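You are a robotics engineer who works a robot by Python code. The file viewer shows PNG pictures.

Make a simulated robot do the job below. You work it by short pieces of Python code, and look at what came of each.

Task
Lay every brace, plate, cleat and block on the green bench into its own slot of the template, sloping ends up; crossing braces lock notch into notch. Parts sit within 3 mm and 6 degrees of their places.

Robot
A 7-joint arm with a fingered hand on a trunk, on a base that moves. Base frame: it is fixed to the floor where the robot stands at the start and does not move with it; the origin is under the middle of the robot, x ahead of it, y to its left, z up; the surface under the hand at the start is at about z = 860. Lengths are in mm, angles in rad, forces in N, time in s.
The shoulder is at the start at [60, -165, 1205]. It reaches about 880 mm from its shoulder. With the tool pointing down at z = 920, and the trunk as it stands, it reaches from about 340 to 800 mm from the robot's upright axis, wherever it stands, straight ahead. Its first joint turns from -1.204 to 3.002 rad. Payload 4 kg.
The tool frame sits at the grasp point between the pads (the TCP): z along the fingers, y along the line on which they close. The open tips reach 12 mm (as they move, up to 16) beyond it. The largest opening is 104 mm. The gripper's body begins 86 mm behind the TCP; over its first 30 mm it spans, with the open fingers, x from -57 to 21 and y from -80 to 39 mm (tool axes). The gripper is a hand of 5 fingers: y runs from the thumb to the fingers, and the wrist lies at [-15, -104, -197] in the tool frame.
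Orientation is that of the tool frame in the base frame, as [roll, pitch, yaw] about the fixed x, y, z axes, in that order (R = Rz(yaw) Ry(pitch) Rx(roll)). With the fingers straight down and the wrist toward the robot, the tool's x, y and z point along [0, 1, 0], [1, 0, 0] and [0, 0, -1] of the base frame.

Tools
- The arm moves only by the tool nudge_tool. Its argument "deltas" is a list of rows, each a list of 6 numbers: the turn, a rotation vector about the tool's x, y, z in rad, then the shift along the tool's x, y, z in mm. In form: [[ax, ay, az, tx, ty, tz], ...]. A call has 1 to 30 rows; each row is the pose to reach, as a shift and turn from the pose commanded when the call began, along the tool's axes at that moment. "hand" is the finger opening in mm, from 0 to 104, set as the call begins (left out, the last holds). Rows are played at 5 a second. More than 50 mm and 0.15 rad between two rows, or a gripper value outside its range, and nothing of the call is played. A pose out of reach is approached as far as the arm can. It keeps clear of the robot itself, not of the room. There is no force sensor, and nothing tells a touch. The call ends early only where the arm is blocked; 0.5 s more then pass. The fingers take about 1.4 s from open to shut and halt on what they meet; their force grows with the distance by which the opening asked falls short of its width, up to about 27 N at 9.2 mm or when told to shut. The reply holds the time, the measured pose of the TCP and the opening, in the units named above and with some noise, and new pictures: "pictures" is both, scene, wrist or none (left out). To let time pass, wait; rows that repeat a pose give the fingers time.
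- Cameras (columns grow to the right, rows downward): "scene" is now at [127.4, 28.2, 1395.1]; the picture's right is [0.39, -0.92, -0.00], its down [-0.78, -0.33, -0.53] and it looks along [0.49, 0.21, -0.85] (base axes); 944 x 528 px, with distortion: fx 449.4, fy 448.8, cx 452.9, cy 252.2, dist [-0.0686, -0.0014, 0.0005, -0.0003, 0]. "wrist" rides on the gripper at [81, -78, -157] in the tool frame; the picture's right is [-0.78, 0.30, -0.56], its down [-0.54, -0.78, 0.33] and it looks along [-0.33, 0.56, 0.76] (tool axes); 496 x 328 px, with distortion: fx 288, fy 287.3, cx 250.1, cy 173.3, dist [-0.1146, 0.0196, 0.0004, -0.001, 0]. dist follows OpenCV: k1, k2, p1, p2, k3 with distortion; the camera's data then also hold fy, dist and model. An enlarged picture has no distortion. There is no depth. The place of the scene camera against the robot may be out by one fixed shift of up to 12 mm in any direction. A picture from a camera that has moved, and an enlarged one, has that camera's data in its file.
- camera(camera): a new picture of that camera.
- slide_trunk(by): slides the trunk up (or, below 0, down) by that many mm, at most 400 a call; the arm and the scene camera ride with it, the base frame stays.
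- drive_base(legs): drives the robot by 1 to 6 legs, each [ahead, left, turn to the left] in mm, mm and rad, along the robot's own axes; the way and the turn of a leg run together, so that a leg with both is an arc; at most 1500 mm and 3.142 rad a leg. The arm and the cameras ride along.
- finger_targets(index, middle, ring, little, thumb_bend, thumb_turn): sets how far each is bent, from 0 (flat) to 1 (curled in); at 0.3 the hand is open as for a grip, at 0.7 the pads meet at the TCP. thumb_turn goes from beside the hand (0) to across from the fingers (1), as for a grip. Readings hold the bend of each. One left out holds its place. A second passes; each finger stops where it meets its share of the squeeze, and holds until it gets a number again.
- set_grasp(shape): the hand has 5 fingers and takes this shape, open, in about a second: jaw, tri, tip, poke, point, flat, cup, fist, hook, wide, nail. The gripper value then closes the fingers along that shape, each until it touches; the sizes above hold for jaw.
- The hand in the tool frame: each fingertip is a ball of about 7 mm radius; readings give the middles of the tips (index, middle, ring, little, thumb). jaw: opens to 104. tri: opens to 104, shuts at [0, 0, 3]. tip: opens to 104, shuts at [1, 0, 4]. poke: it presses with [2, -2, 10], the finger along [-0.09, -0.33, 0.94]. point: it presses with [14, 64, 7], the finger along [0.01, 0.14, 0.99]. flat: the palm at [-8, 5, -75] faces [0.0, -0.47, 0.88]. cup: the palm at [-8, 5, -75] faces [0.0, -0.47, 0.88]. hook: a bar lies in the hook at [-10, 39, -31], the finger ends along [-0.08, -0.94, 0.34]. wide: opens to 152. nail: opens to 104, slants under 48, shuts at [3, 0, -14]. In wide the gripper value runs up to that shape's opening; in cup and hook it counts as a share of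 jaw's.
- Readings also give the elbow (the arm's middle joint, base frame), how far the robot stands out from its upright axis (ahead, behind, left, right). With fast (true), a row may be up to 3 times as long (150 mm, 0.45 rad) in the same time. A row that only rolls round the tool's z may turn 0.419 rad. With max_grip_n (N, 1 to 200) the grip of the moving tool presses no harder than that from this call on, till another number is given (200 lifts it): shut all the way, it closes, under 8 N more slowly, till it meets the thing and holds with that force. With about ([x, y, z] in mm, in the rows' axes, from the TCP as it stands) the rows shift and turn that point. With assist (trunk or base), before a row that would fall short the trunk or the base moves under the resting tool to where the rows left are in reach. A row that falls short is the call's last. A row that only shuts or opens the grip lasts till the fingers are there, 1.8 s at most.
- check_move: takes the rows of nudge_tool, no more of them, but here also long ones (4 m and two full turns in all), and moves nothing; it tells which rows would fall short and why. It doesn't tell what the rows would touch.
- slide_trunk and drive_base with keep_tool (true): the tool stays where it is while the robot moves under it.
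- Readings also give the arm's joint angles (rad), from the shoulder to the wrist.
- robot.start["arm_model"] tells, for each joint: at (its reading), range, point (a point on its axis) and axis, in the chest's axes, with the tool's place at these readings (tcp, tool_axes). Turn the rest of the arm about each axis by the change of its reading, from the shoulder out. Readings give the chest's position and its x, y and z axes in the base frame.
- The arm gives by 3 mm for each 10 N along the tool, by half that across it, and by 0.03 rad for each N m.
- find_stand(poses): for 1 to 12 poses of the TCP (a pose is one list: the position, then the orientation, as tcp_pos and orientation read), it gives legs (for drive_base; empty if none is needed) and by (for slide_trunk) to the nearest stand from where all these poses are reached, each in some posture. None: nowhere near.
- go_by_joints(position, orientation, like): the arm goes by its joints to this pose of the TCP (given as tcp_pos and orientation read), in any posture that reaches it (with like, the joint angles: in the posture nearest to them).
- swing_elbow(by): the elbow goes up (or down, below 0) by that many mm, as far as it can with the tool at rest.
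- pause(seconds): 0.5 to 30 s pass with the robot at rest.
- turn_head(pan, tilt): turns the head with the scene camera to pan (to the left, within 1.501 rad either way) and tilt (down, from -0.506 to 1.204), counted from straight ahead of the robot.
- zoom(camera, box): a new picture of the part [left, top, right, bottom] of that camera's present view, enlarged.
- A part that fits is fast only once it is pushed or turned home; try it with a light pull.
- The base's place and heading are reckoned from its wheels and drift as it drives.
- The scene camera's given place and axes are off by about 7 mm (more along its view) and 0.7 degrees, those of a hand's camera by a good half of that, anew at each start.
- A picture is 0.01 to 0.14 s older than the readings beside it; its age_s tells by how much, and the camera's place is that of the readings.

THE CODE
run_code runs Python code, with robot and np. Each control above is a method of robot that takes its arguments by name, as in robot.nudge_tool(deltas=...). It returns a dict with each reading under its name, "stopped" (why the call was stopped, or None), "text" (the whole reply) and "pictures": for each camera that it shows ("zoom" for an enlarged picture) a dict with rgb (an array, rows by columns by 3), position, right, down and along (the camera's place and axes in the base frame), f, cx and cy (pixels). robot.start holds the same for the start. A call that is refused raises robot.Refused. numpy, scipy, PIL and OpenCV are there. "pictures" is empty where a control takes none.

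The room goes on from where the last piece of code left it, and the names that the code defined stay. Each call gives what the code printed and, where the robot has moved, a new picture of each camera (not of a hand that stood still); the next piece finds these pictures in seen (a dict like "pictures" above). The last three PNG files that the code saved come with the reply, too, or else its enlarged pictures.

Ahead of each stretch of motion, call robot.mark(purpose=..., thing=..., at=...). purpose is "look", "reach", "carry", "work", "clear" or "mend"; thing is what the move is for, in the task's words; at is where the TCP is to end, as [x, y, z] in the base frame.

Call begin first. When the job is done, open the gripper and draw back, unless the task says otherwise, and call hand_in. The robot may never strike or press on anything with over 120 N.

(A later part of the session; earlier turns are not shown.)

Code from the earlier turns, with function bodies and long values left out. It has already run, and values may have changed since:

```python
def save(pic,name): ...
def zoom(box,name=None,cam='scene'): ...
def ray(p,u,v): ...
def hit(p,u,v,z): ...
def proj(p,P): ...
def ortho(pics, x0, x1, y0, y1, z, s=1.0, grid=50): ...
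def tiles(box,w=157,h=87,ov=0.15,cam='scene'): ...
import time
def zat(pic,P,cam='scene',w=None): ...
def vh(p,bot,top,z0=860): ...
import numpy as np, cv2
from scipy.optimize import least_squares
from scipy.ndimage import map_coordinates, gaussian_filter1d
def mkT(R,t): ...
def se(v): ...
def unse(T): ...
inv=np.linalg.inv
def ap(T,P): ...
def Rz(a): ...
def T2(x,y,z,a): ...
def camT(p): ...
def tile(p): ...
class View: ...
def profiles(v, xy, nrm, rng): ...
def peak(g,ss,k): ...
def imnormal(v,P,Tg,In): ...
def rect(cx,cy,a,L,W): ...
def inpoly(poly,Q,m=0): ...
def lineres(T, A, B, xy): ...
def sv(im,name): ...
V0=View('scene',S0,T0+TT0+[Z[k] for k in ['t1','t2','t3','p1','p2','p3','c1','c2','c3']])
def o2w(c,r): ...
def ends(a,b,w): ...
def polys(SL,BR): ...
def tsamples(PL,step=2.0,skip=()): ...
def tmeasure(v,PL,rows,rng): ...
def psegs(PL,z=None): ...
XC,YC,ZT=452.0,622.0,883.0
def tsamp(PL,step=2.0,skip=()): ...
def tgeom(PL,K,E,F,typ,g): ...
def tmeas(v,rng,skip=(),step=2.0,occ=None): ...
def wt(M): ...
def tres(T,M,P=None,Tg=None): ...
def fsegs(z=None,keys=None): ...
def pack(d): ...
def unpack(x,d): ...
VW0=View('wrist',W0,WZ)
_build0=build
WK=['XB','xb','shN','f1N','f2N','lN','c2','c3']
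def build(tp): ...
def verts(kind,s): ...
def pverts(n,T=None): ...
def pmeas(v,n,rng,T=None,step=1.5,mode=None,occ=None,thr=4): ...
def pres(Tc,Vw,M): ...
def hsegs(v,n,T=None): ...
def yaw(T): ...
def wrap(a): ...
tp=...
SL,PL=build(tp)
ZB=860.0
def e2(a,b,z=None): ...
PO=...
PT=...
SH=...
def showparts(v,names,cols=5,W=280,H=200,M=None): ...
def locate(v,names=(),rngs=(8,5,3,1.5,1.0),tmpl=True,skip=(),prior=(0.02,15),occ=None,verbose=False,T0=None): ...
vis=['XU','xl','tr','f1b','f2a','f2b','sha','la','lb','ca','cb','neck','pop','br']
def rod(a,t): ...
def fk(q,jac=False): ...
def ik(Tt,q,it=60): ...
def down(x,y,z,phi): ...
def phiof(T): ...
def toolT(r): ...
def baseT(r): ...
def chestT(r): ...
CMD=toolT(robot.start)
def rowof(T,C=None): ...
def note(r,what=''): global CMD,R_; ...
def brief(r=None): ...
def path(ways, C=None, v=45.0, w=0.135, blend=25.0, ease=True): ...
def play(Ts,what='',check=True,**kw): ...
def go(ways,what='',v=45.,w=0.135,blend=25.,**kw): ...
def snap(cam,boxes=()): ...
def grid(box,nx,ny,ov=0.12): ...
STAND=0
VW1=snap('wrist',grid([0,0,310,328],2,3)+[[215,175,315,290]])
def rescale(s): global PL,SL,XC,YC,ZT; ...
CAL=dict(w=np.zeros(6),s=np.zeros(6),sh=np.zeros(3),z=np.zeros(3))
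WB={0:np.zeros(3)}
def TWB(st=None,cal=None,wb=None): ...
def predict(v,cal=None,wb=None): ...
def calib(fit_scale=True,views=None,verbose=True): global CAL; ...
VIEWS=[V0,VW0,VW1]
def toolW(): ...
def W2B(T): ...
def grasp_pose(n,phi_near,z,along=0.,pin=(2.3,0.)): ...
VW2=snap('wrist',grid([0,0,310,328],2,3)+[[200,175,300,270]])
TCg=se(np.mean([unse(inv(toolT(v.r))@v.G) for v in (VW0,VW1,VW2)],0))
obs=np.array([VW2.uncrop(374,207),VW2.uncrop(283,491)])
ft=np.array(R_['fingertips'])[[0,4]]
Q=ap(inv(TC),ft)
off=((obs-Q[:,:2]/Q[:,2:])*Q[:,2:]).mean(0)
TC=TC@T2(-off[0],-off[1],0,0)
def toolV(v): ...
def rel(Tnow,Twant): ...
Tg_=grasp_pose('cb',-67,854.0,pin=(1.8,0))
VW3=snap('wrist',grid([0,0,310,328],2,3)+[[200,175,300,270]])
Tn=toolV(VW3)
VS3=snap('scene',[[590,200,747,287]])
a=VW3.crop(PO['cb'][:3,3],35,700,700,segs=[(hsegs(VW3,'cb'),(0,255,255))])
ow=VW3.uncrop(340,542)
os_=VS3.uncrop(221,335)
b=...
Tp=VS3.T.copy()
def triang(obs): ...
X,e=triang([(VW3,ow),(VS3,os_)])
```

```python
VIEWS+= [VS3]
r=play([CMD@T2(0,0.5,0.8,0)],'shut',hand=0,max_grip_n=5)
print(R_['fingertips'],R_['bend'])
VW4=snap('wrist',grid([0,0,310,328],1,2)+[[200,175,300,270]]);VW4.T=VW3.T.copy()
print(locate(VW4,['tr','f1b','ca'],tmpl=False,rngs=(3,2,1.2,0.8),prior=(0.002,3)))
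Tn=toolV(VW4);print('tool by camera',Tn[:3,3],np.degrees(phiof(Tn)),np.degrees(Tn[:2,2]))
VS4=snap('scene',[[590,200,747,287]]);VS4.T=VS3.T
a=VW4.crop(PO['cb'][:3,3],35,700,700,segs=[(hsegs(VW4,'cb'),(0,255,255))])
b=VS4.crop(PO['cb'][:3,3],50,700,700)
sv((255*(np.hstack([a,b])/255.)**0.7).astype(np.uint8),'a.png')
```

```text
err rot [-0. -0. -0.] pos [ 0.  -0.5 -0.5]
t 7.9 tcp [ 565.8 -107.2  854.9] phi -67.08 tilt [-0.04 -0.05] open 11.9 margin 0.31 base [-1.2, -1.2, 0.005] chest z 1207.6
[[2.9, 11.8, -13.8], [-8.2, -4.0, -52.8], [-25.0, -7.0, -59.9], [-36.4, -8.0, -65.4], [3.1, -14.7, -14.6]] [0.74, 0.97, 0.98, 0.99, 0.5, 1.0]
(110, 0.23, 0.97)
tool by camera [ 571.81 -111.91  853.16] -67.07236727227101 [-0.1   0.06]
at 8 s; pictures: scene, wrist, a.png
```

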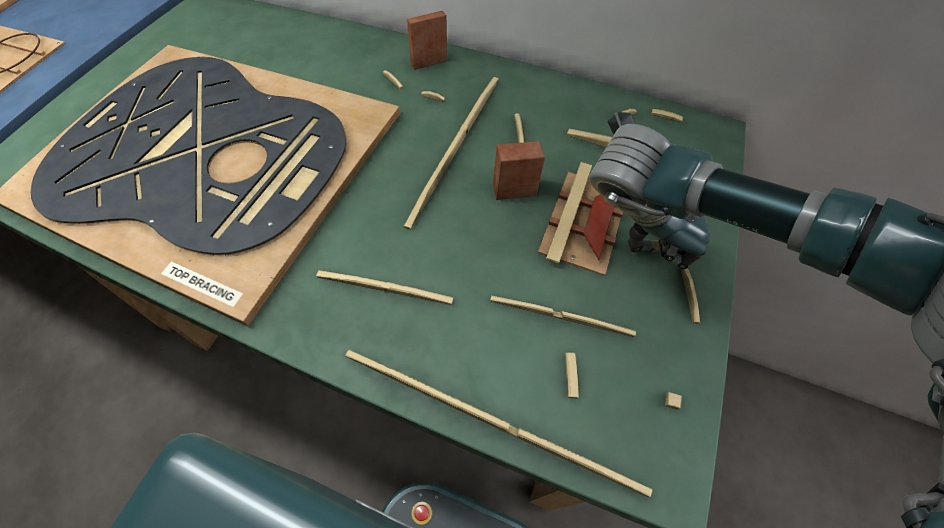

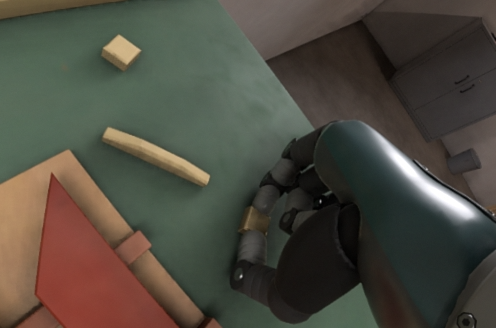

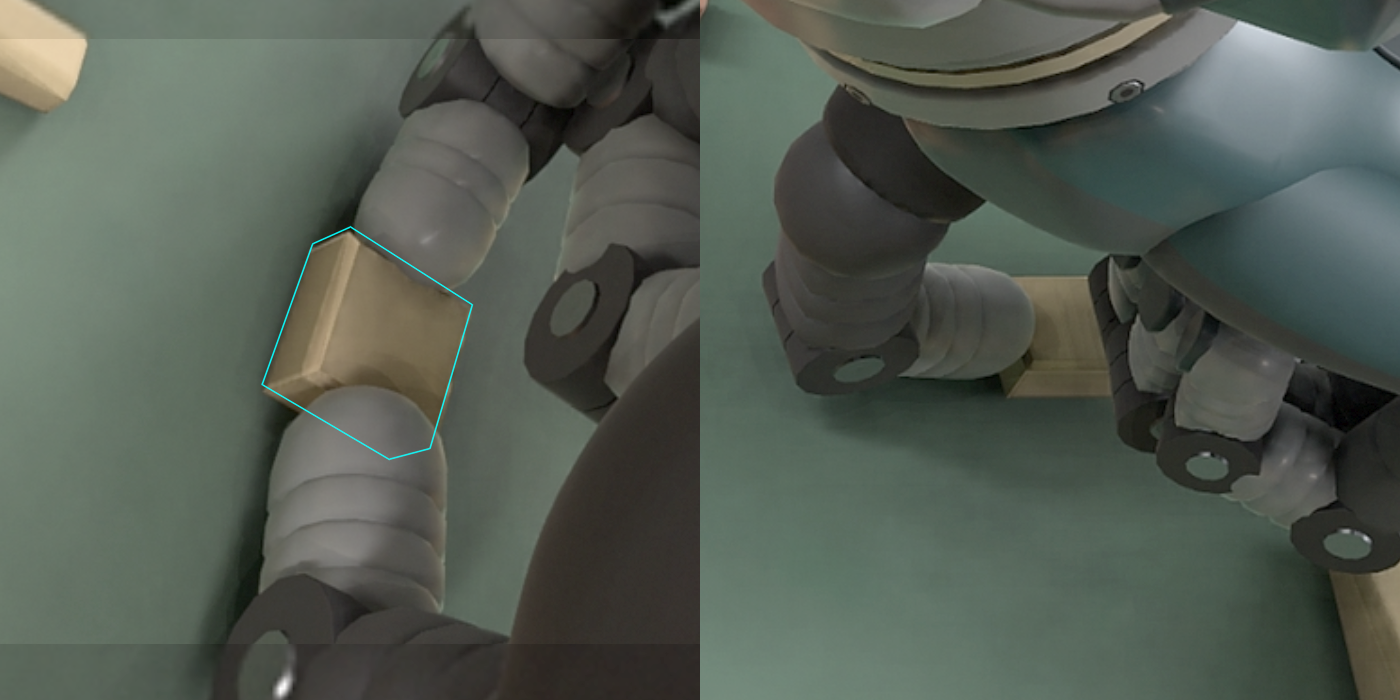

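```python
lib=r'''
def occ_hand(Tt,ft):
    ft=np.array(ft);caps=[(ft[4],ft[4]+[0,-25,-6],9.3),(ft[0],ft[0]+[0,20,-8],7.5)]
    def f(v,xy):
        m=np.zeros(len(xy),bool)
        for i,(a,b,r) in enumerate(caps):
            if i==1 and v.cam=='wrist': continue
            for t in np.linspace(0,1,6):
                c,d=v.n(ap(Tt,a+(b-a)*t));m|=np.linalg.norm(xy-c,axis=1)*d<r
        return m
    return f
def fitpart(n,views,T0,sig,rngs=(2.5,1.5,0.9),occ=None,mode=None,Tinit=None):
    # sig: prior sigma (rx,ry,rz,x,y,z) in the part frame
    T=(T0 if Tinit is None else Tinit).copy();sig=np.array(sig,float)
    for rng in rngs:
        Ms=[pmeas(v,n,rng,T,step=0.8,occ=occ,mode=mode) for v in views];Tb=T.copy()
        def res(x):
            Vw=pverts(n,Tb@se(x));return np.concatenate([pres(v.T,Vw,M) for v,M in zip(views,Ms)])
        def full(x): return np.r_[res(x),unse(inv(T0)@Tb@se(x))/sig*1.0]
        fs=max(1.2,rng*2) if rng>1 else 1.2
        def rob(x):
            r=res(x);return np.r_[np.sign(r)*fs*np.sqrt(np.log1p((r/fs)**2))*0.5,unse(inv(T0)@Tb@se(x))/sig]
        r=least_squares(rob,np.zeros(6),x_scale=[.01]*3+[1]*3);T=Tb@se(r.x);rr=res(r.x)
    sd=np.sqrt(np.diag(inv(r.jac.T@r.jac)))
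    fitpart.M=Ms;fitpart.sd=sd
    print('fit',n,[len(M['i']) for M in Ms],'med %.2f in %.2f'%((np.median(abs(rr)),(abs(rr)<2).mean()) if len(rr) else (-1,-1)),'sd',(sd[:3]*1000).round(1),sd[3:])
    return T
FLAT=[1e-4,1e-4,0.1,3,3,0.01]
def sixs(T):
    d=unse(T);return 'rot(deg) %s pos %s'%(np.degrees(d[:3]),d[3:])
def base_ok(b):
    T=T2(b[0],b[1],0,b[2])
    for leg in [(262,-205),(262,-130),(268,965),(268,1075)]:
        p=np.abs(ap(inv(T),[leg[0],leg[1],0])[:2])
        if np.linalg.norm(np.maximum(p-165,0))<75+22: return False
    return True
def robotW():
    T=TWB()@baseT(R_);return np.array([T[0,3],T[1,3],yaw(T)])
def margin_at(Trel,q0=None):
    q=np.array(R_['joint angles'] if q0 is None else q0);Tc=Trel.copy();Tc[:3,3]-=[5.2,-1.2,R_['chest position'][2]]
    q,err,m,el=ik(Tc,q,30);return (m if err<1 else -1),q
def plan_stand(Tw,ths,xs=(-90,-45,0),top=5,wturn=250.,show=True):
    b0=robotW();out=[]
    for th in np.radians(ths):
        for bx in xs:
            for dy in np.arange(-700,701,60):
                b=np.array([bx,Tw[1,3]+dy,th]);Tr=inv(T2(b[0],b[1],0,b[2]))@Tw;x,y=Tr[:2,3];ph=np.degrees(phiof(Tr))
                if not(330<x<760 and -330<y<260 and -105<ph<70) or not base_ok(b): continue
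                m,q=margin_at(Tr,QREF)
                if m<0.12: continue
                out.append((np.linalg.norm(b[:2]-b0[:2])+wturn*abs(wrap(th-b0[2]))+2500*max(0,0.4-m),b,(x,y,ph),m))
    out.sort(key=lambda a:a[0])
    if show:
        for o in out[:top]: print(round(o[0]),o[1][:2],round(np.degrees(o[1][2])),np.array(o[2]),round(o[3],2))
    return out
def drive(b,what='drive'):
    global STAND
    b0=robotW();d=Rz(-b0[2])@np.r_[b[:2]-b0[:2],0];dth=wrap(b[2]-b0[2])
    if abs(dth)>1e-4:
        s,c=np.sin(dth)/dth,(1-np.cos(dth))/dth;u=np.linalg.solve([[s,-c],[c,s]],d[:2])
    else: u=d[:2]
    r=robot.drive_base(legs=[[float(u[0]),float(u[1]),float(dth)]]);WB[STAND+1]=WB[STAND].copy();STAND+=1;note(r,what);brief();print('want',b,'odo',robotW());return r
QREF=np.array([1.55,0.5,-1.5,1.7,-2.0,1.5,-1.2])
def slotT(k,flip=False,z=None):
    z=ZT-tp['g'][0] if z is None else z
    if k=='br': return T2(XC,(tp['br'][2]+tp['br'][3])/2,z,0)
    s=SL[k];return T2(s[0],s[1],z,s[2]+(np.pi if flip else 0))
'''
open('lib8.py','w').write(lib);exec(lib)
oc=occ_hand(Tn,R_['fingertips'])
Tp_=fitpart('cb',[VW4],PO['cb'],FLAT,occ=oc);HELD=inv(Tn)@Tp_;print(sixs(inv(PO['cb'])@Tp_));print(HELD)
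print(R_['joint angles'])
o=plan_stand(down(464,774,880,np.radians(-45)),[-15,0,15])
```

```text
fit cb [49] med 0.76 in 0.82 sd [ 0.1  0.1 11.7] [0.06 0.12 0.01]
rot(deg) [-0.    0.    1.58] pos [-0.26  0.69  0.  ]
[[ 1.   -0.03 -0.    1.87]
 [-0.03 -1.   -0.   -0.12]
 [-0.    0.   -1.   -6.84]
 [ 0.    0.    0.    1.  ]]
[1.447, 0.419, -1.864, 1.562, -2.136, 1.702, -0.74]
692 [-90. 614.] 15 [576.53  11.16 -60.  ] 0.41
693 [-45. 614.] 15 [533.07  22.81 -60.  ] 0.4
719 [  0. 614.] 15 [489.6   34.46 -60.  ] 0.39
742 [  0. 734.] 0 [464.  40. -45.] 0.43
744 [-45. 734.] 0 [509.  40. -45.] 0.44
at 8 s; pictures: none, as the robot has not moved
```

```python
def relB(x,y,z,ph): return baseT(R_)@down(x,y,z,np.radians(ph))
def lift_rows(n=3,step=8.): return [CMD@T2(0,0,-step*(i+1),0) for i in range(n)]
robot.mark(purpose='carry',thing='cleat',at=[458,780,876])
L_=lift_rows();Ts=L_+path([L_[-1]@T2(0,0,-60,0),relB(510,35,975,-45)],C=L_[-1])
r=play(Ts,'lift cb');print(R_['fingertips'])
VW5=snap('wrist',[[200,175,300,270]]);VW5.T=toolW()@TC
Tn=toolV(VW5)
sv(VW5.crop((Tn@HELD)[:3,3],30,700,600,segs=[(hsegs(VW5,'cb',Tn@HELD),(0,255,255))]),'a.png')
```

```text
err rot [ 0.6 -6.  -1.6] pos [0.44 1.08 0.5 ]
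t 10.5 tcp [509.7  35.9 974.5] phi -44.62 tilt [-0.27 -0.22] open 10.7 margin 0.23 base [-1.2, -1.2, 0.005] chest z 1209.2
[[2.9, 11.8, -13.8], [-8.6, -1.7, -56.5], [-24.9, -5.4, -63.6], [-36.7, -6.0, -69.6], [3.1, -14.7, -14.6]]
at 10 s; pictures: scene, wrist, a.png
```

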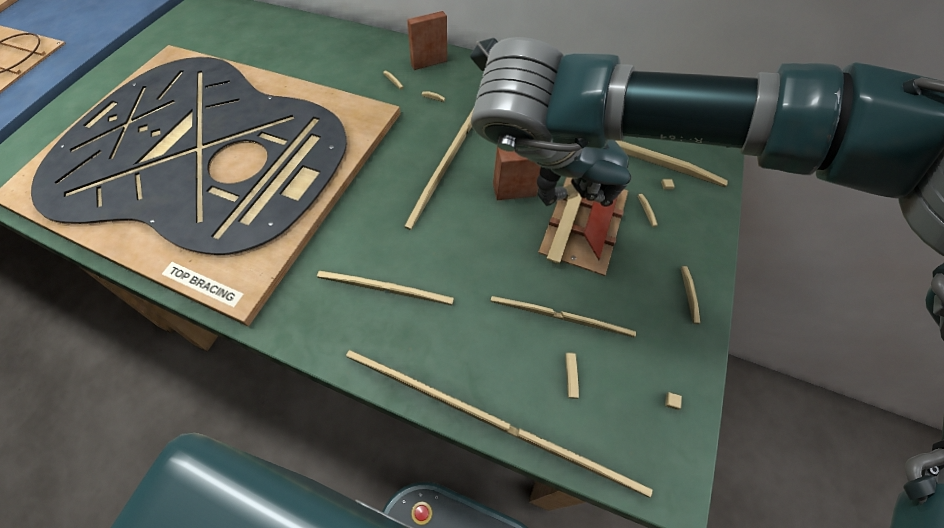

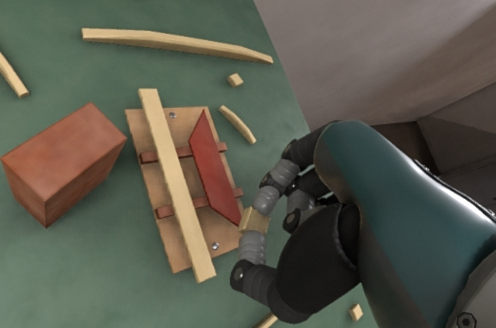

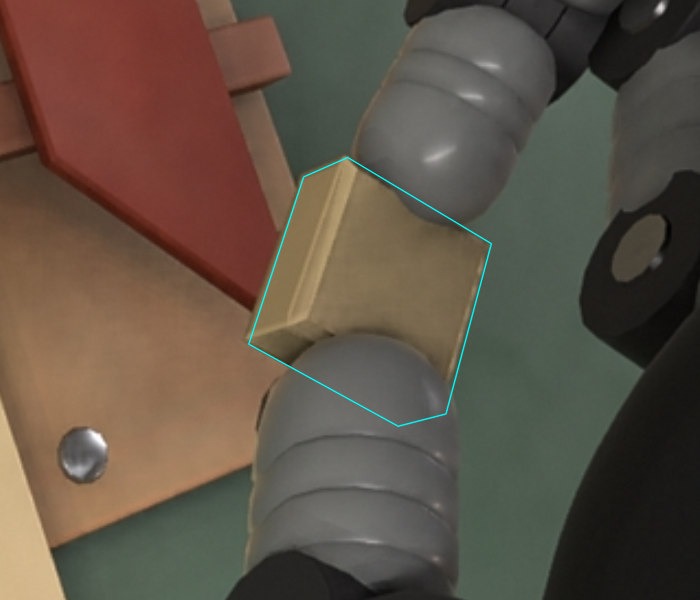

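```python
for b in grid([0,0,310,328],1,2): VW5.add(zoom(b,cam='wrist'))
print(locate(VW5,['tr','f1b','ca','neck','pop','br','XU'],tmpl=False,rngs=(5,3,2,1.2,0.8)));VIEWS.append(VW5)
r=drive(np.array([-45,740,0.]))
```

```text
(530, 0.25, 0.94)
t 14.9 tcp [462.3 778.4 973.9] phi -44.91 tilt [-0.14 -0.19] open 10.7 margin 0.23 base [-44.0, 743.8, -0.005] chest z 1207.6
want [-45. 740.   0.] odo [-40.91 738.08  -0.  ]
at 15 s; pictures: scene, wrist, 152_zoom.png, 153_zoom.png
```

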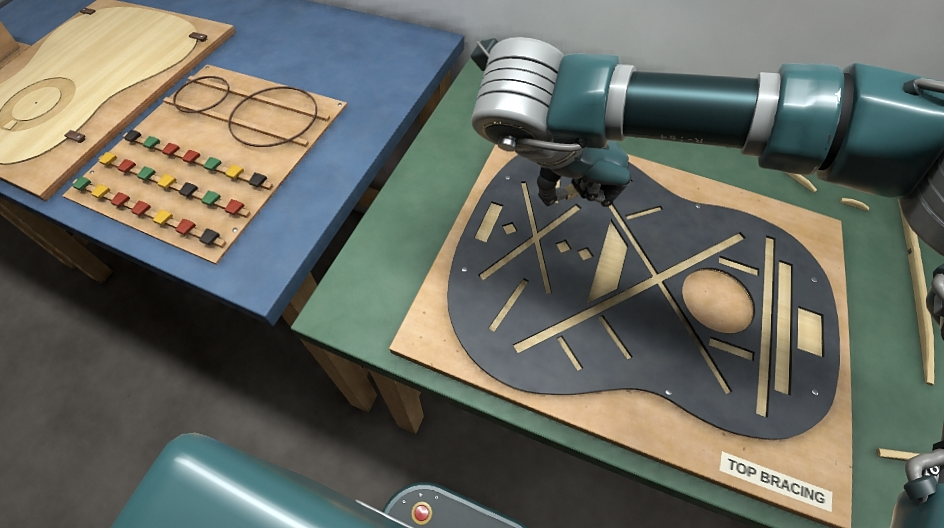

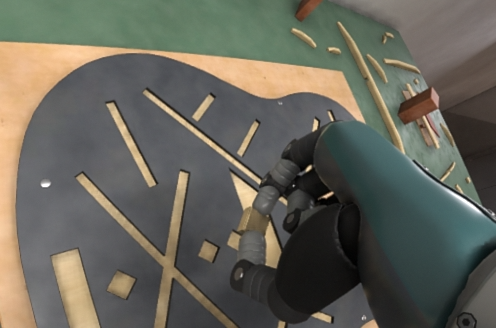

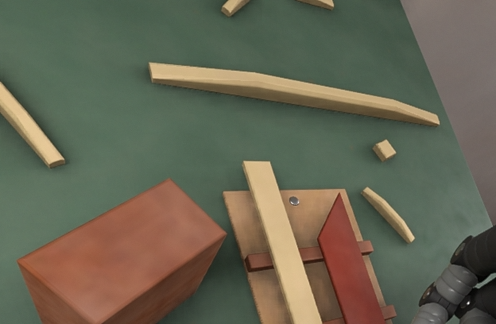

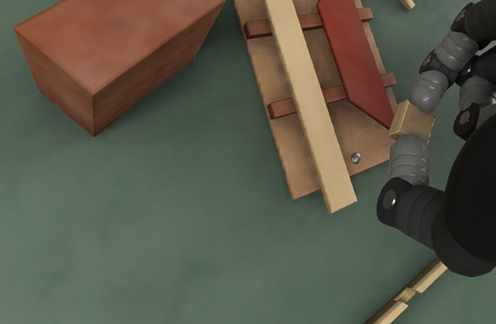

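```python
lib=r'''
FILLED={}
def coarse(v,names,R=24):
    pts=[];wts=[]
    for k,p in PL.items():
        if k in FILLED: continue
        a,b=(p[0]+p[3])/2,(p[1]+p[2])/2;n=int(np.linalg.norm(b-a)/6)+2;t=(b-a)/np.linalg.norm(b-a);nr=np.array([-t[1],t[0]]);w=abs((p[3]-p[0])@nr)
        for f in np.linspace(0.03,0.97,n):
            c=a+(b-a)*f;pts+=[np.r_[c,ZT-2.5],np.r_[c+nr*(w/2+3),ZT],np.r_[c-nr*(w/2+3),ZT]];wts+=[1,-.5,-.5]
    for n in names:
        kind,s=SH[PT[n]]
        if n in('neck','tail','br','pop'): continue
        for x in np.linspace(-s[0]/2+2,s[0]/2-2,int(s[0]/6)+2):
            pts+=list(ap(PO[n],[[x,0,s[2]*.5],[x,s[1]/2+6,s[2]*.5],[x,-s[1]/2-6,s[2]*.5]]));wts+=[1,-.5,-.5]
    pts=np.array(pts);wts=np.array(wts);t=v.tiles[0];im=t['im'].astype(np.float32);im=cv2.GaussianBlur(np.clip(im[...,0]-0.8*im[...,2],0,50),(0,0),1.0)
    c=v.T[:3,3]+v.T[:3,2]*(v.T[2,3]-870)/-v.T[2,2]
    def D(p): return T2(c[0]+p[0],c[1]+p[1],0,p[2])@T2(-c[0],-c[1],0,0)
    def sc(p):
        xy,d=v.n(pts,D(p)@v.T);u=xy*t['f']+[t['cx'],t['cy']];u[d<10]=-99
        return (map_coordinates(im,[u[:,1],u[:,0]],order=1)*wts).sum()
    best=max(((sc((x,y,a)),(x,y,a)) for x in np.arange(-R,R+1,3) for y in np.arange(-R,R+1,3) for a in np.arange(-.03,.031,.01)))
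    p=np.array(best[1]);best=max(((sc(p+(x,y,a)),tuple(p+(x,y,a))) for x in np.arange(-3,3.1,1) for y in np.arange(-3,3.1,1) for a in np.arange(-.009,.0091,.003)))
    v.T=D(best[1])@v.T;print('coarse',np.array(best[1])*[1,1,1000],round(best[0]))
def setWB(v):
    # fix this stand's odometry correction from one located view
    P=predict(v);k=190. if v.cam=='wrist' else 620.
    dR=v.T[:3,:3]@P[:3,:3].T;a=np.arctan2(dR[1,0]-dR[0,1],dR[0,0]+dR[1,1]);p=ap(P,[0,0,k]);q=ap(v.T,[0,0,k])
    b=WB[v.stand];Tn=T2(q[0],q[1],0,a)@T2(-p[0],-p[1],0,0)@T2(b[0],b[1],0,b[2]);WB[v.stand]=np.array([Tn[0,3],Tn[1,3],yaw(Tn)])
def fit_template(views,rngs=(1.5,1.0,0.7),fixed=()):
    global tp,SL,PL
    for rng in rngs:
        Ms=[tmeas(v,rng,skip=FILLED,step=2.5) for v in views];x0=pack(tp);Tb=[v.T.copy() for v in views];nv=len(views)
        def res(x):
            t=unpack(x[6*nv:],tp);S_,P_=build(t);r=[]
            for i,M in enumerate(Ms):
                P,Tg,In,_=tgeom(P_,M['K'],M['E'],M['F'],M['typ'],t['g']);r.append(tres(Tb[i]@se(x[6*i:6*i+6]),M,P,Tg))
            r+=[(x[6*nv:]-x0)*1.0,[((t['neck'][0]-t['tail'][0])-(tp['neck'][0]-tp['tail'][0]))*1e3,(t['g'][0]-t['g'][2]*0-tp['g'][0])*2]]
            return np.concatenate(r)
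        r=least_squares(res,np.r_[np.zeros(6*nv),x0],loss='soft_l1',x_scale='jac',max_nfev=12);tp=unpack(r.x[6*nv:],tp);SL,PL=build(tp)
        for i,v in enumerate(views): v.T=Tb[i]@se(r.x[6*i:6*i+6])
        print(rng,[len(M['K']) for M in Ms],np.median(abs(r.fun)).round(3),(abs(r.fun)<2).mean().round(3))
    return Ms
'''
open('lib9.py','w').write(lib);exec(lib)
VS6=snap('scene',grid([440,150,850,440],3,4));VS6.T=predict(VS6);coarse(VS6,[])
print(locate(VS6,rngs=(3,2,1.2,0.8)));setWB(VS6);print(WB,robotW())
VW6=snap('wrist',grid([20,70,350,328],3,3));VW6.T=predict(VW6);Tp=VW6.T.copy()
print(locate(VW6,rngs=(4,3,2,1.2,0.8)),sixs(inv(Tp)@VW6.T))
Ms=fit_template([V0,VS6,VW6])
for k,v in tp.items(): print(k,v.round(3))
sv(VS6.crop([464,720,ZT],150,1300,800,pts=[(Ms[1]['xy'],(255,0,0))]),'a.png')
```

```text
coarse [ 6. 12.  0.] 11533
(1337, 1.24, 0.67)
{0: array([ 3.11, -5.72,  0.  ]), 1: array([ 3.63,  9.49, -0.  ])} [-39.57 753.34  -0.01]
(479, 0.9, 0.72) rot(deg) [-0.27  0.37 -0.27] pos [-3.48 -6.81 -2.72]
1.5 [1782, 1614, 600] 0.537 0.9
1.0 [1781, 1603, 596] 0.329 0.998
0.7 [1791, 1621, 606] 0.263 0.999
X [  0.72  30.38 393.02   9.39]
x [  0.49   8.22 196.87   7.85 814.39]
tr [487.51 280.1   13.94]
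pop [464.23 203.22  20.02]
neck [428.81  65.56  35.19]
tail [887.27  73.6   18.99]
sh [ 66.78 531.05  57.5   12.94]
f1 [108.08 675.95  -0.86  63.58   7.89]
f2 [150.91 723.88  -0.86  47.41   7.94]
l [115.3  815.18   0.21  87.67   8.93]
c [741.54 773.91 854.86  16.98]
br [ 75.94  37.59 687.5  720.68]
g [5.13 0.61 0.56]
dw [ 2.52  2.54  0.01 -0.03 -0.1  -0.08 -0.01 -0.02]
at 15 s; pictures: a.png
```

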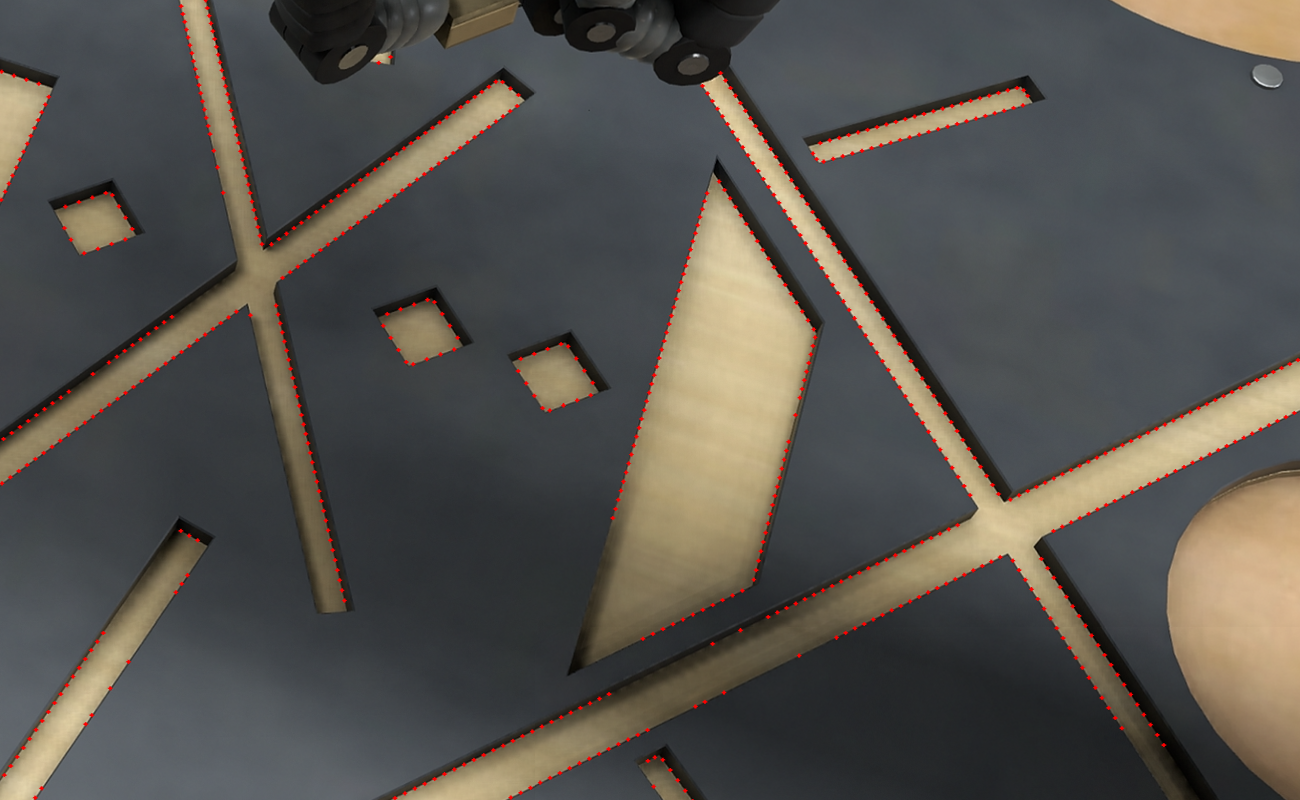

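```python
lib=r'''
def build(tp):
    S,PL=_build0(tp)
    for k,d in zip(WK,tp['dw']):
        S[k][4]+=d
        if k[0]=='c': S[k][3]+=d
        PL[k]=rect(*S[k])
    return S,PL
def bundle(spec,rng,names):
    # spec: list of (view, uses template, part names)
    global tp,SL,PL,ZB
    MT=[tmeas(v,rng,skip=FILLED,step=3.5) if t else None for v,t,ns in spec]
    MP=[{n:pmeas(v,n,rng,step=2.5) for n in ns} for v,t,ns in spec]
    sh={k:np.array(v[1],float) for k,v in SH.items()};Tb=[v.T.copy() for v,_,_ in spec];P0={n:PO[n].copy() for n in names}
    nv=6*len(spec);nt=len(pack(tp));ns_=len(pack(sh));x0=np.r_[np.zeros(nv),pack(tp),pack(sh),np.zeros(2+3*len(names))]
    def dec(x):
        t=unpack(x[nv:nv+nt],tp);s=unpack(x[nv+nt:nv+nt+ns_],sh);y=x[nv+nt+ns_:]
        Pn={n:P0[n]@T2(y[2+3*i],y[3+3*i],y[0]+(y[1] if n in('pop','br') else 0),y[4+3*i]) for i,n in enumerate(names)}
        return [Tb[i]@se(x[6*i:6*i+6]) for i in range(len(spec))],t,s,Pn,y
    def res(x):
        Ts,t,s,Pn,y=dec(x);S_,P_=build(t);r=[];VV={n:ap(Pn[n],verts(SH[PT[n]][0],s[PT[n]])) for n in names}
        for i in range(len(spec)):
            M=MT[i]
            if M is not None: P,Tg,In,_=tgeom(P_,M['K'],M['E'],M['F'],M['typ'],t['g']);r.append(tres(Ts[i],M,P,Tg))
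            for n,M in MP[i].items(): r.append(pres(Ts[i],VV[n],M))
        r+=[(x[nv:nv+nt]-x0[nv:nv+nt]),(pack(s)-pack(sh))/np.maximum(pack(sh)*0.01,0.3),y*0.05,[((t['neck'][0]-t['tail'][0])-(tp['neck'][0]-tp['tail'][0]))*1e3]]
        return np.concatenate(r)
    r=least_squares(res,x0,loss='soft_l1',x_scale='jac',max_nfev=8)
    Ts,tp,s,Pn,y=dec(r.x);SL,PL=build(tp);PO.update(Pn);ZB+=y[0]
    for k in SH: SH[k][1]=s[k]
    for (v,_,_),T in zip(spec,Ts): v.T=T
    print(rng,len(r.fun),np.median(abs(r.fun)).round(3),(abs(r.fun)<2).mean().round(3),'ZB',ZB,[{n:len(M['i']) for n,M in mp.items() if len(M['i'])} for mp in MP[-2:]])
'''
open('lib10.py','w').write(lib);exec(lib);SL,PL=build(tp)
for b in [[775,150,932,237],[787,220,944,307],[787,300,944,387],[787,410,944,497]]: VS6.add(zoom(b))
for b in [[270,0,394,82],[330,30,454,112],[350,80,474,162]]: VW6.add(zoom(b,cam='wrist'))
# put the bench parts back on the rays of the first view
Tkeep=V0.T.copy();allp=list(PO)
locate(V0,[n for n in allp if n!='la'],tmpl=False,rngs=(4,2,1,0.8));D=Tkeep@inv(V0.T);print(sixs(D));V0.T=Tkeep
for n in PO:
    T=D@PO[n];PO[n]=T2(T[0,3],T[1,3],PO[n][2,3],yaw(T))
for v in (VW0,VW1,VW2,VW3,VW4,VW5,VS3): v.T=D@v.T
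sv(np.vstack([showparts(VS6,['f1a','f2a','XU','xu'],cols=5),showparts(VW6,['f1a','f2a','XU','la','neck'],cols=5)]),'a.png')
```

```text
rot(deg) [-0.2  -0.09 -0.11] pos [-1.26 -4.71  3.79]
at 15 s; pictures: a.png
```

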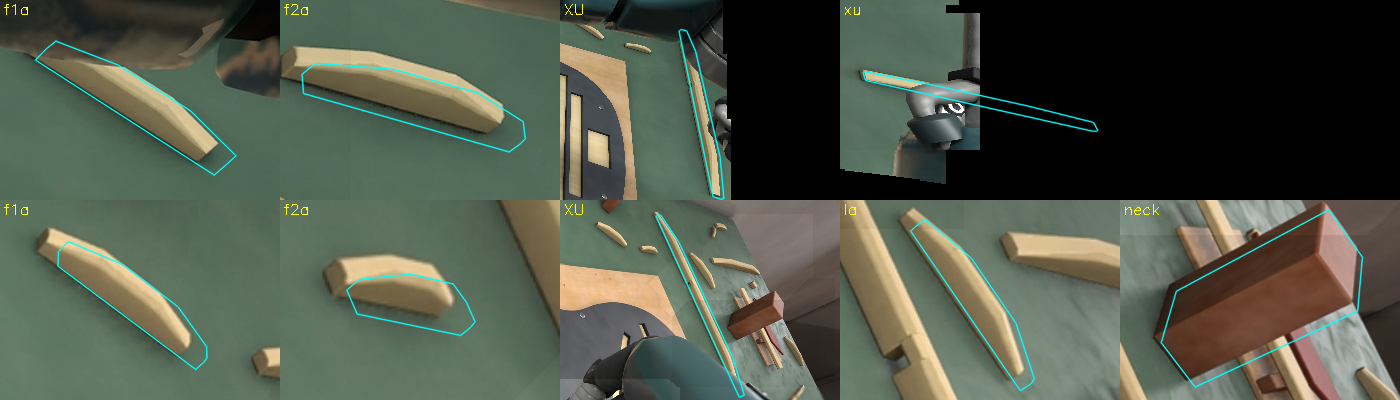

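```python
def scale_bench(s):
    global ZB
    o=V0.T[:3,3].copy();f=lambda p:o+(p-o)*s
    for n in PO: PO[n][:3,3]=f(PO[n][:3,3])
    for k in SH: SH[k][1]=np.array(SH[k][1])*s
    for v in (VW0,VW1,VW2,VW3,VW4,VW5,VS3): v.T[:3,3]=f(v.T[:3,3])
    ZB=f(np.array([0,0,ZB]))[2]
best=[]
for s in np.arange(0.984,1.002,0.002):
    scale_bench(s);c=0
    for v,ns in [(VS6,['f1a','f2a','XU']),(VW6,['f1a','f2a','XU','la','neck'])]:
        for n in ns:
            M=pmeas(v,n,2.5);c+=(abs(M['off'])<0.8).sum()
    best.append((c,s));scale_bench(1/s)
print(best);scale_bench(max(best)[1])
rest=[n for n in PO if n!='cb']
spec=[(V0,True,list(PO)),(VW0,False,vis),(VW1,False,['tr','f1b','f2b','sha','ca','cb','pop','br']),(VW5,False,['tr','f1b','ca','neck','pop','br','XU']),(VW2,False,['tr','f1b','ca','cb']),(VS6,True,['f1a','f2a','XU','xu']),(VW6,True,['f1a','f2a','XU','la','neck'])]
t=time.time()
for rng in (2,1.0): bundle(spec,rng,list(PO));print(time.time()-t)
for k,v in tp.items(): print(k,v.round(3))
for k in SH: print(k,SH[k][1])
print(PO['pop'][2,3]-ZB,ZT-ZB)
sv(np.vstack([showparts(VS6,['f1a','f2a','XU','xu'],cols=5),showparts(VW6,['f1a','f2a','XU','la','neck'],cols=5)]),'a.png')
```

```text
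[(np.int64(3), np.float64(0.984)), (np.int64(4), np.float64(0.986)), (np.int64(9), np.float64(0.988)), (np.int64(10), np.float64(0.99)), (np.int64(9), np.float64(0.992)), (np.int64(10), np.float64(0.994)), (np.int64(73), np.float64(0.996)), (np.int64(116), np.float64(0.998)), (np.int64(124), np.float64(1.0)), (np.int64(183), np.float64(1.002))]
2 5333 0.449 0.748 ZB 858.9587239547312 [{'f1a': 42, 'f2a': 4, 'XU': 3, 'xu': 41}, {'f1a': 35, 'f2a': 5, 'XU': 146, 'la': 63, 'neck': 23}]
7.166695594787598
1.0 5153 0.401 0.874 ZB 858.9640470956382 [{'f1a': 21, 'f2a': 2, 'XU': 3, 'xu': 37}, {'f1a': 32, 'f2a': 3, 'XU': 133, 'la': 54, 'neck': 14}]
14.389760732650757
X [  0.72  30.49 395.14   9.39]
x [  0.49   8.21 196.87   7.85 814.39]
tr [487.51 280.1   13.94]
pop [464.23 203.22  20.02]
neck [428.81  65.56  35.19]
tail [887.27  73.61  18.99]
sh [ 66.78 531.05  57.5   12.94]
f1 [108.08 675.94  -0.86  63.58   7.89]
f2 [150.91 723.88  -0.86  47.4    7.95]
l [115.31 815.18   0.21  87.66   8.93]
c [741.54 773.91 854.86  16.98]
br [ 75.94  37.59 687.5  720.68]
g [5.13 0.61 0.56]
dw [ 2.52  2.54  0.01 -0.03 -0.1  -0.08 -0.01 -0.02]
XL [392.75   8.57  14.05   4.68  71.24   1.85   3.66]
XU [389.91  11.16  14.89   5.23  70.74   2.43   2.33]
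xl [195.35   6.11  11.58   5.89  58.17   1.54   0.34]
xu [197.26   9.26  12.73   4.56  58.56   1.63   1.56]
tr [277.45  13.38  15.63   4.3   69.99   2.51   3.41]
f1 [62.17  6.88 10.28  5.04 18.81  1.52  2.31]
f2 [46.28  6.92  9.85  4.84 13.72  0.91  3.08]
sh [55.45 12.13  7.12  4.45 16.43  1.5   1.6 ]
l [88.43  8.07 11.93  5.25 25.99  1.47  2.3 ]
c [15.92 16.04  7.18]
neck [64.3  34.07 87.21]
tail [72.04 18.15 98.75]
pop [197.18  19.02   5.28]
br [73.63 36.89 31.99  4.13]
13.57252439766512 24.638823145897163
at 15 s; pictures: a.png
```

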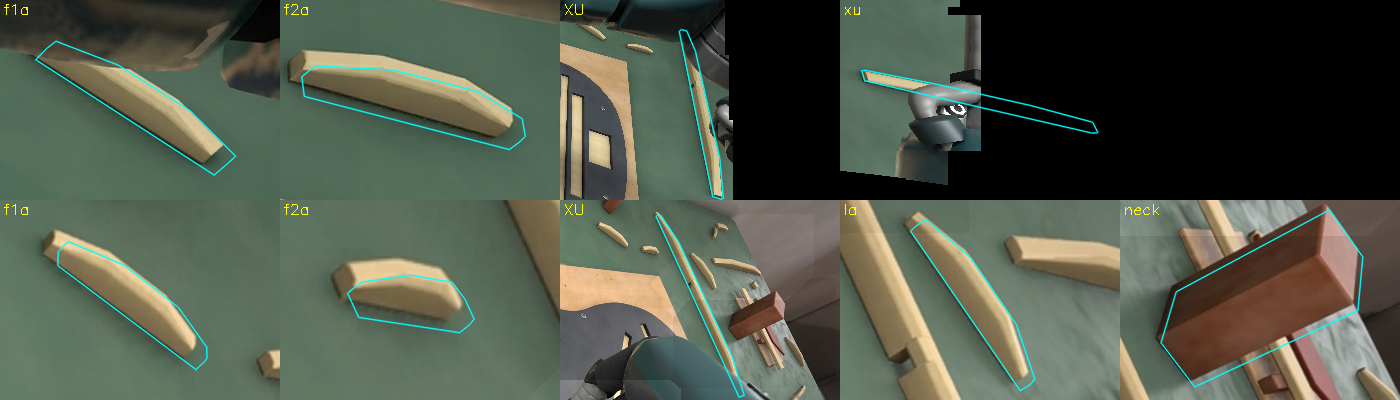

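```python
best=[]
for s in np.arange(1.0,1.018,0.002):
    scale_bench(s);c=0
    for v,ns in [(VS6,['f1a','f2a','XU']),(VW6,['f1a','f2a','XU','la','neck'])]:
        for n in ns:
            M=pmeas(v,n,2.5);c+=(abs(M['off'])<0.8).sum()
    best.append((int(c),round(s,3)));scale_bench(1/s)
print(best);scale_bench(max(best)[1])
for rng in (2.5,1.5,1.0,0.8): bundle(spec,rng,list(PO))
for k in SH: print(k,SH[k][1])
print(PO['pop'][2,3]-ZB,ZT-ZB)
sv(np.vstack([showparts(VS6,['f1a','f2a','XU','xu'],cols=5),showparts(VW6,['f1a','f2a','XU','la','neck'],cols=5)]),'a.png')
locate(VS3,['XL','XU','xl','xu','shb','cc','neck','f1a','f2a'],rngs=(4,2,1.2,0.8))
VIEWS=[V0,VW0,VW1,VW2,VS3,VW5,VS6,VW6];s=calib()
```

```text
[(274, np.float64(1.0)), (354, np.float64(1.002)), (46, np.float64(1.004)), (33, np.float64(1.006)), (44, np.float64(1.008)), (42, np.float64(1.01)), (31, np.float64(1.012)), (9, np.float64(1.014)), (9, np.float64(1.016)), (11, np.float64(1.018))]
2.5 6479 0.426 0.795 ZB 857.9892215844549 [{'f1a': 44, 'f2a': 14, 'XU': 124, 'xu': 44}, {'f1a': 47, 'f2a': 5, 'XU': 149, 'la': 67, 'neck': 43}]
1.5 6383 0.399 0.87 ZB 858.0134920753092 [{'f1a': 41, 'f2a': 24, 'XU': 121, 'xu': 42}, {'f1a': 43, 'f2a': 12, 'XU': 149, 'la': 73, 'neck': 21}]
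1.0 6240 0.282 0.976 ZB 858.2205791285231 [{'f1a': 40, 'f2a': 21, 'XU': 122, 'xu': 41}, {'f1a': 47, 'f2a': 13, 'XU': 149, 'la': 70, 'neck': 14}]
0.8 6576 0.287 0.969 ZB 858.2289692874521 [{'f1a': 44, 'f2a': 45, 'XU': 122, 'xu': 42}, {'f1a': 51, 'f2a': 23, 'XU': 153, 'la': 76, 'neck': 37}]
XL [393.24   8.74  14.49   4.19  71.06   1.85   3.38]
XU [394.09  11.29  15.11   4.81  70.9    2.26   3.14]
xl [196.21   5.94  12.24   7.39  58.76   1.55  -1.66]
xu [197.36   9.52  11.83   4.99  59.65   1.63   2.35]
tr [274.29  13.08  16.34   3.52  73.45   2.21   3.24]
f1 [62.58  7.29 10.07  5.03 18.88  1.41  3.21]
f2 [46.57  6.5  10.37  5.21 13.95  0.92  3.09]
sh [56.25 12.41  7.04  4.54 16.5   1.5   1.8 ]
l [89.01  8.05 12.02  5.05 26.25  1.17  2.25]
c [15.43 16.17 10.28]
neck [64.62 34.21 88.67]
tail [ 72.19  18.3  104.3 ]
pop [200.57  19.12   4.24]
br [74.15 37.24 32.05  2.64]
15.579437465277351 25.373900954083297
scale 0.986
w [ 3.7  0.3 -0.2] [ 0.1  -0.57  1.45]
s [ 5.5 -2.2 -4.7] [-0.25 -1.02 -7.03]
sh [-1.29 -0.52  5.63] z [-1.76 -0.78 -0.48]
scene 0 0 [-0.1  0.3 -0.1] [-0.27  0.05  0.2 ]
wrist 0 0 [0.  0.1 1.6] [0.03 0.03 0.77]
wrist 2 0 [0.4 1.9 0.2] [-0.15  0.36 -0.76]
wrist 3 0 [-1.2  4.8 -2.3] [0.21 0.06 0.3 ]
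scene 4 0 [ 0.1 -0.1 -0.1] [-0.19  0.13  0.19]
wrist 6 0 [ 2.5 -3.  -0.2] [ 0.39 -0.76 -1.24]
scene 7 1 [ 0.  -0.2  0.1] [ 0.51 -0.18 -0.45]
wrist 7 1 [-0.3 -1.3  0.2] [-0.51  0.18  0.6 ]
at 15 s; pictures: a.png
```

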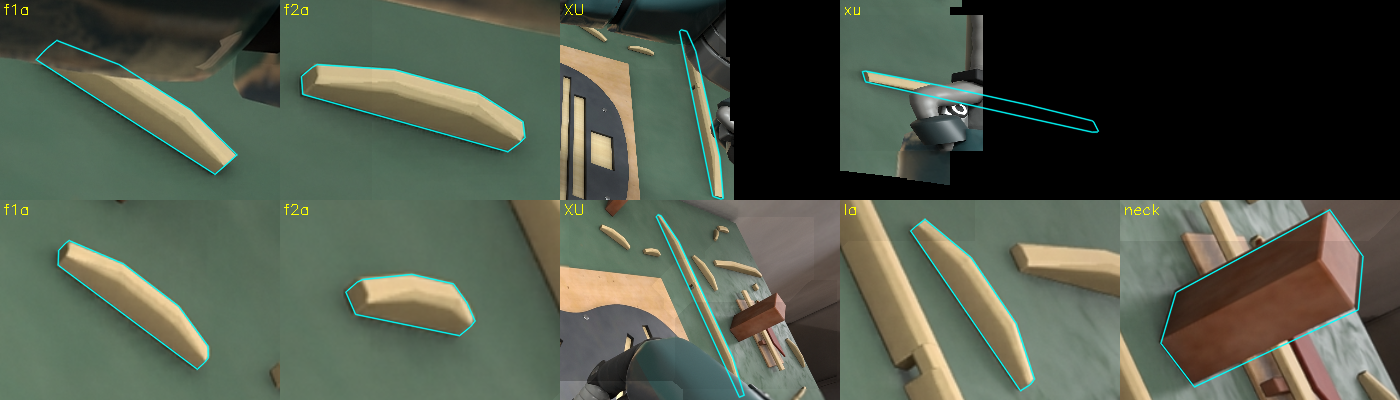

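```python
SHN=dict(XL=[390,8.4,15,5,70,1.8,3],XU=[390,11,15,5,70,2.2,3],xl=[195,6.9,12,4.5,58,1.5,2.5],xu=[195,9.4,12,4.5,58,1.9,2.5],tr=[276,13,16,4.5,70,2.4,3.2],f1=[62,7,10,5,18.6,1.4,2.4],f2=[46,7,10,5,13.8,1.4,2.4],
 sh=[56,12,7,4.4,16.6,1.6,1.6],l=[88,8,12,5,26,1.5,2.4],c=[16,16,7],neck=[64,34,86],tail=[72,18,98],pop=[200,19,4],br=[73.6,37,32,3])
def reset_shapes(s):
    for k in SH: SH[k][1]=np.array(SHN[k],float)*s
reset_shapes(1.009)
for n in('pop','br'): PO[n][2,3]=ZB+13
import io,contextlib
def quiet(f,*a,**k):
    with contextlib.redirect_stdout(io.StringIO()): return f(*a,**k)
for it in range(2):
    for n in PO: PO[n]=quiet(fitpart,n,[V0],PO[n],[1e-5,1e-5,0.05,3,3,0.001],rngs=(4,2,1))
    for v,t_,ns in spec[1:5]: print(locate(v,[n for n in ns if n not in('pop','br','la')],tmpl=False,rngs=(5,3,2,1.2)))
    PO['la']=quiet(fitpart,'la',[V0,VW0],PO['la'],[1e-5,1e-5,0.05,3,3,0.001],rngs=(4,2,1))
for rng in (2.0,1.2,0.8): bundle(spec,rng,list(PO))
for k in SH: print(k,SH[k][1])
print(PO['pop'][2,3]-ZB,ZT-ZB)
print(locate(VS3,['XL','XU','xl','xu','shb','cc','neck','f1a','f2a'],rngs=(4,2,1.2,0.8)))
s=calib()
sv(showparts(V0,list(PO)),'a.png')
```

```text
(726, 0.38, 0.92)
(349, 0.49, 0.97)
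(349, 0.23, 0.98)
(187, 0.43, 0.99)
(725, 0.37, 0.93)
(348, 0.45, 0.98)
(349, 0.25, 0.98)
(186, 0.32, 1.0)
2.0 7769 0.234 0.974 ZB 858.2054422649061 [{'f1a': 46, 'f2a': 48, 'XU': 121, 'xu': 43}, {'f1a': 49, 'f2a': 27, 'XU': 154, 'la': 75, 'neck': 75}]
1.2 7762 0.198 0.986 ZB 858.2172938518926 [{'f1a': 44, 'f2a': 48, 'XU': 122, 'xu': 38}, {'f1a': 49, 'f2a': 28, 'XU': 153, 'la': 75, 'neck': 73}]
0.8 7786 0.196 0.988 ZB 858.2300632865413 [{'f1a': 44, 'f2a': 48, 'XU': 122, 'xu': 42}, {'f1a': 50, 'f2a': 29, 'XU': 153, 'la': 75, 'neck': 74}]
XL [394.53   8.48  15.16   5.14  70.96   1.82   3.01]
XU [394.56  11.32  15.09   4.78  70.96   2.25   3.23]
xl [197.22   6.27  12.34   6.04  58.81   1.51   1.37]
xu [197.34   9.48  12.06   5.14  59.31   1.92   2.48]
tr [279.37  13.24  16.12   4.67  70.78   2.63   3.49]
f1 [62.69  7.11 10.13  5.03 18.84  1.38  2.15]
f2 [46.6   6.95 10.15  5.08 14.07  1.31  1.75]
sh [56.36 12.33  7.17  4.42 16.75  1.23  1.54]
l [88.76  8.14 12.05  5.04 26.5   1.5   2.42]
c [16.   16.17  7.09]
neck [64.8  34.1  87.23]
tail [72.51 18.72 99.15]
pop [199.42  19.18   4.4 ]
br [74.51 37.4  32.2   2.47]
13.10534190689441 25.372806954994076
(2302, 0.16, 0.99)
scale 0.9839
w [2.3 2.9 2.1] [-0.71 -0.99  1.29]
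s [ 5.5  0.7 -1.7] [-0.77 -1.2  -6.96]
sh [-1.56  1.24  5.81] z [-3.27 -0.05 -0.07]
scene 0 0 [-0.1  0.3  0.2] [-0.03  0.09  0.03]
wrist 0 0 [ 0.  -0.3  1.2] [ 0.04 -0.07  0.7 ]
wrist 2 0 [1.  1.3 0.3] [-0.31  0.38 -0.43]
wrist 3 0 [-0.3  0.8 -0.7] [ 0.03 -0.05  0.44]
scene 4 0 [ 0.1 -0.1  0.2] [ 0.11  0.2  -0.  ]
wrist 6 0 [ 1.3 -0.6 -0.7] [ 0.15 -0.6  -0.62]
scene 7 1 [ 0.  -0.2 -0.4] [-0.07 -0.31 -0.06]
wrist 7 1 [-1.2 -0.8  0.2] [ 0.07  0.31 -0.01]
at 15 s; pictures: a.png
```

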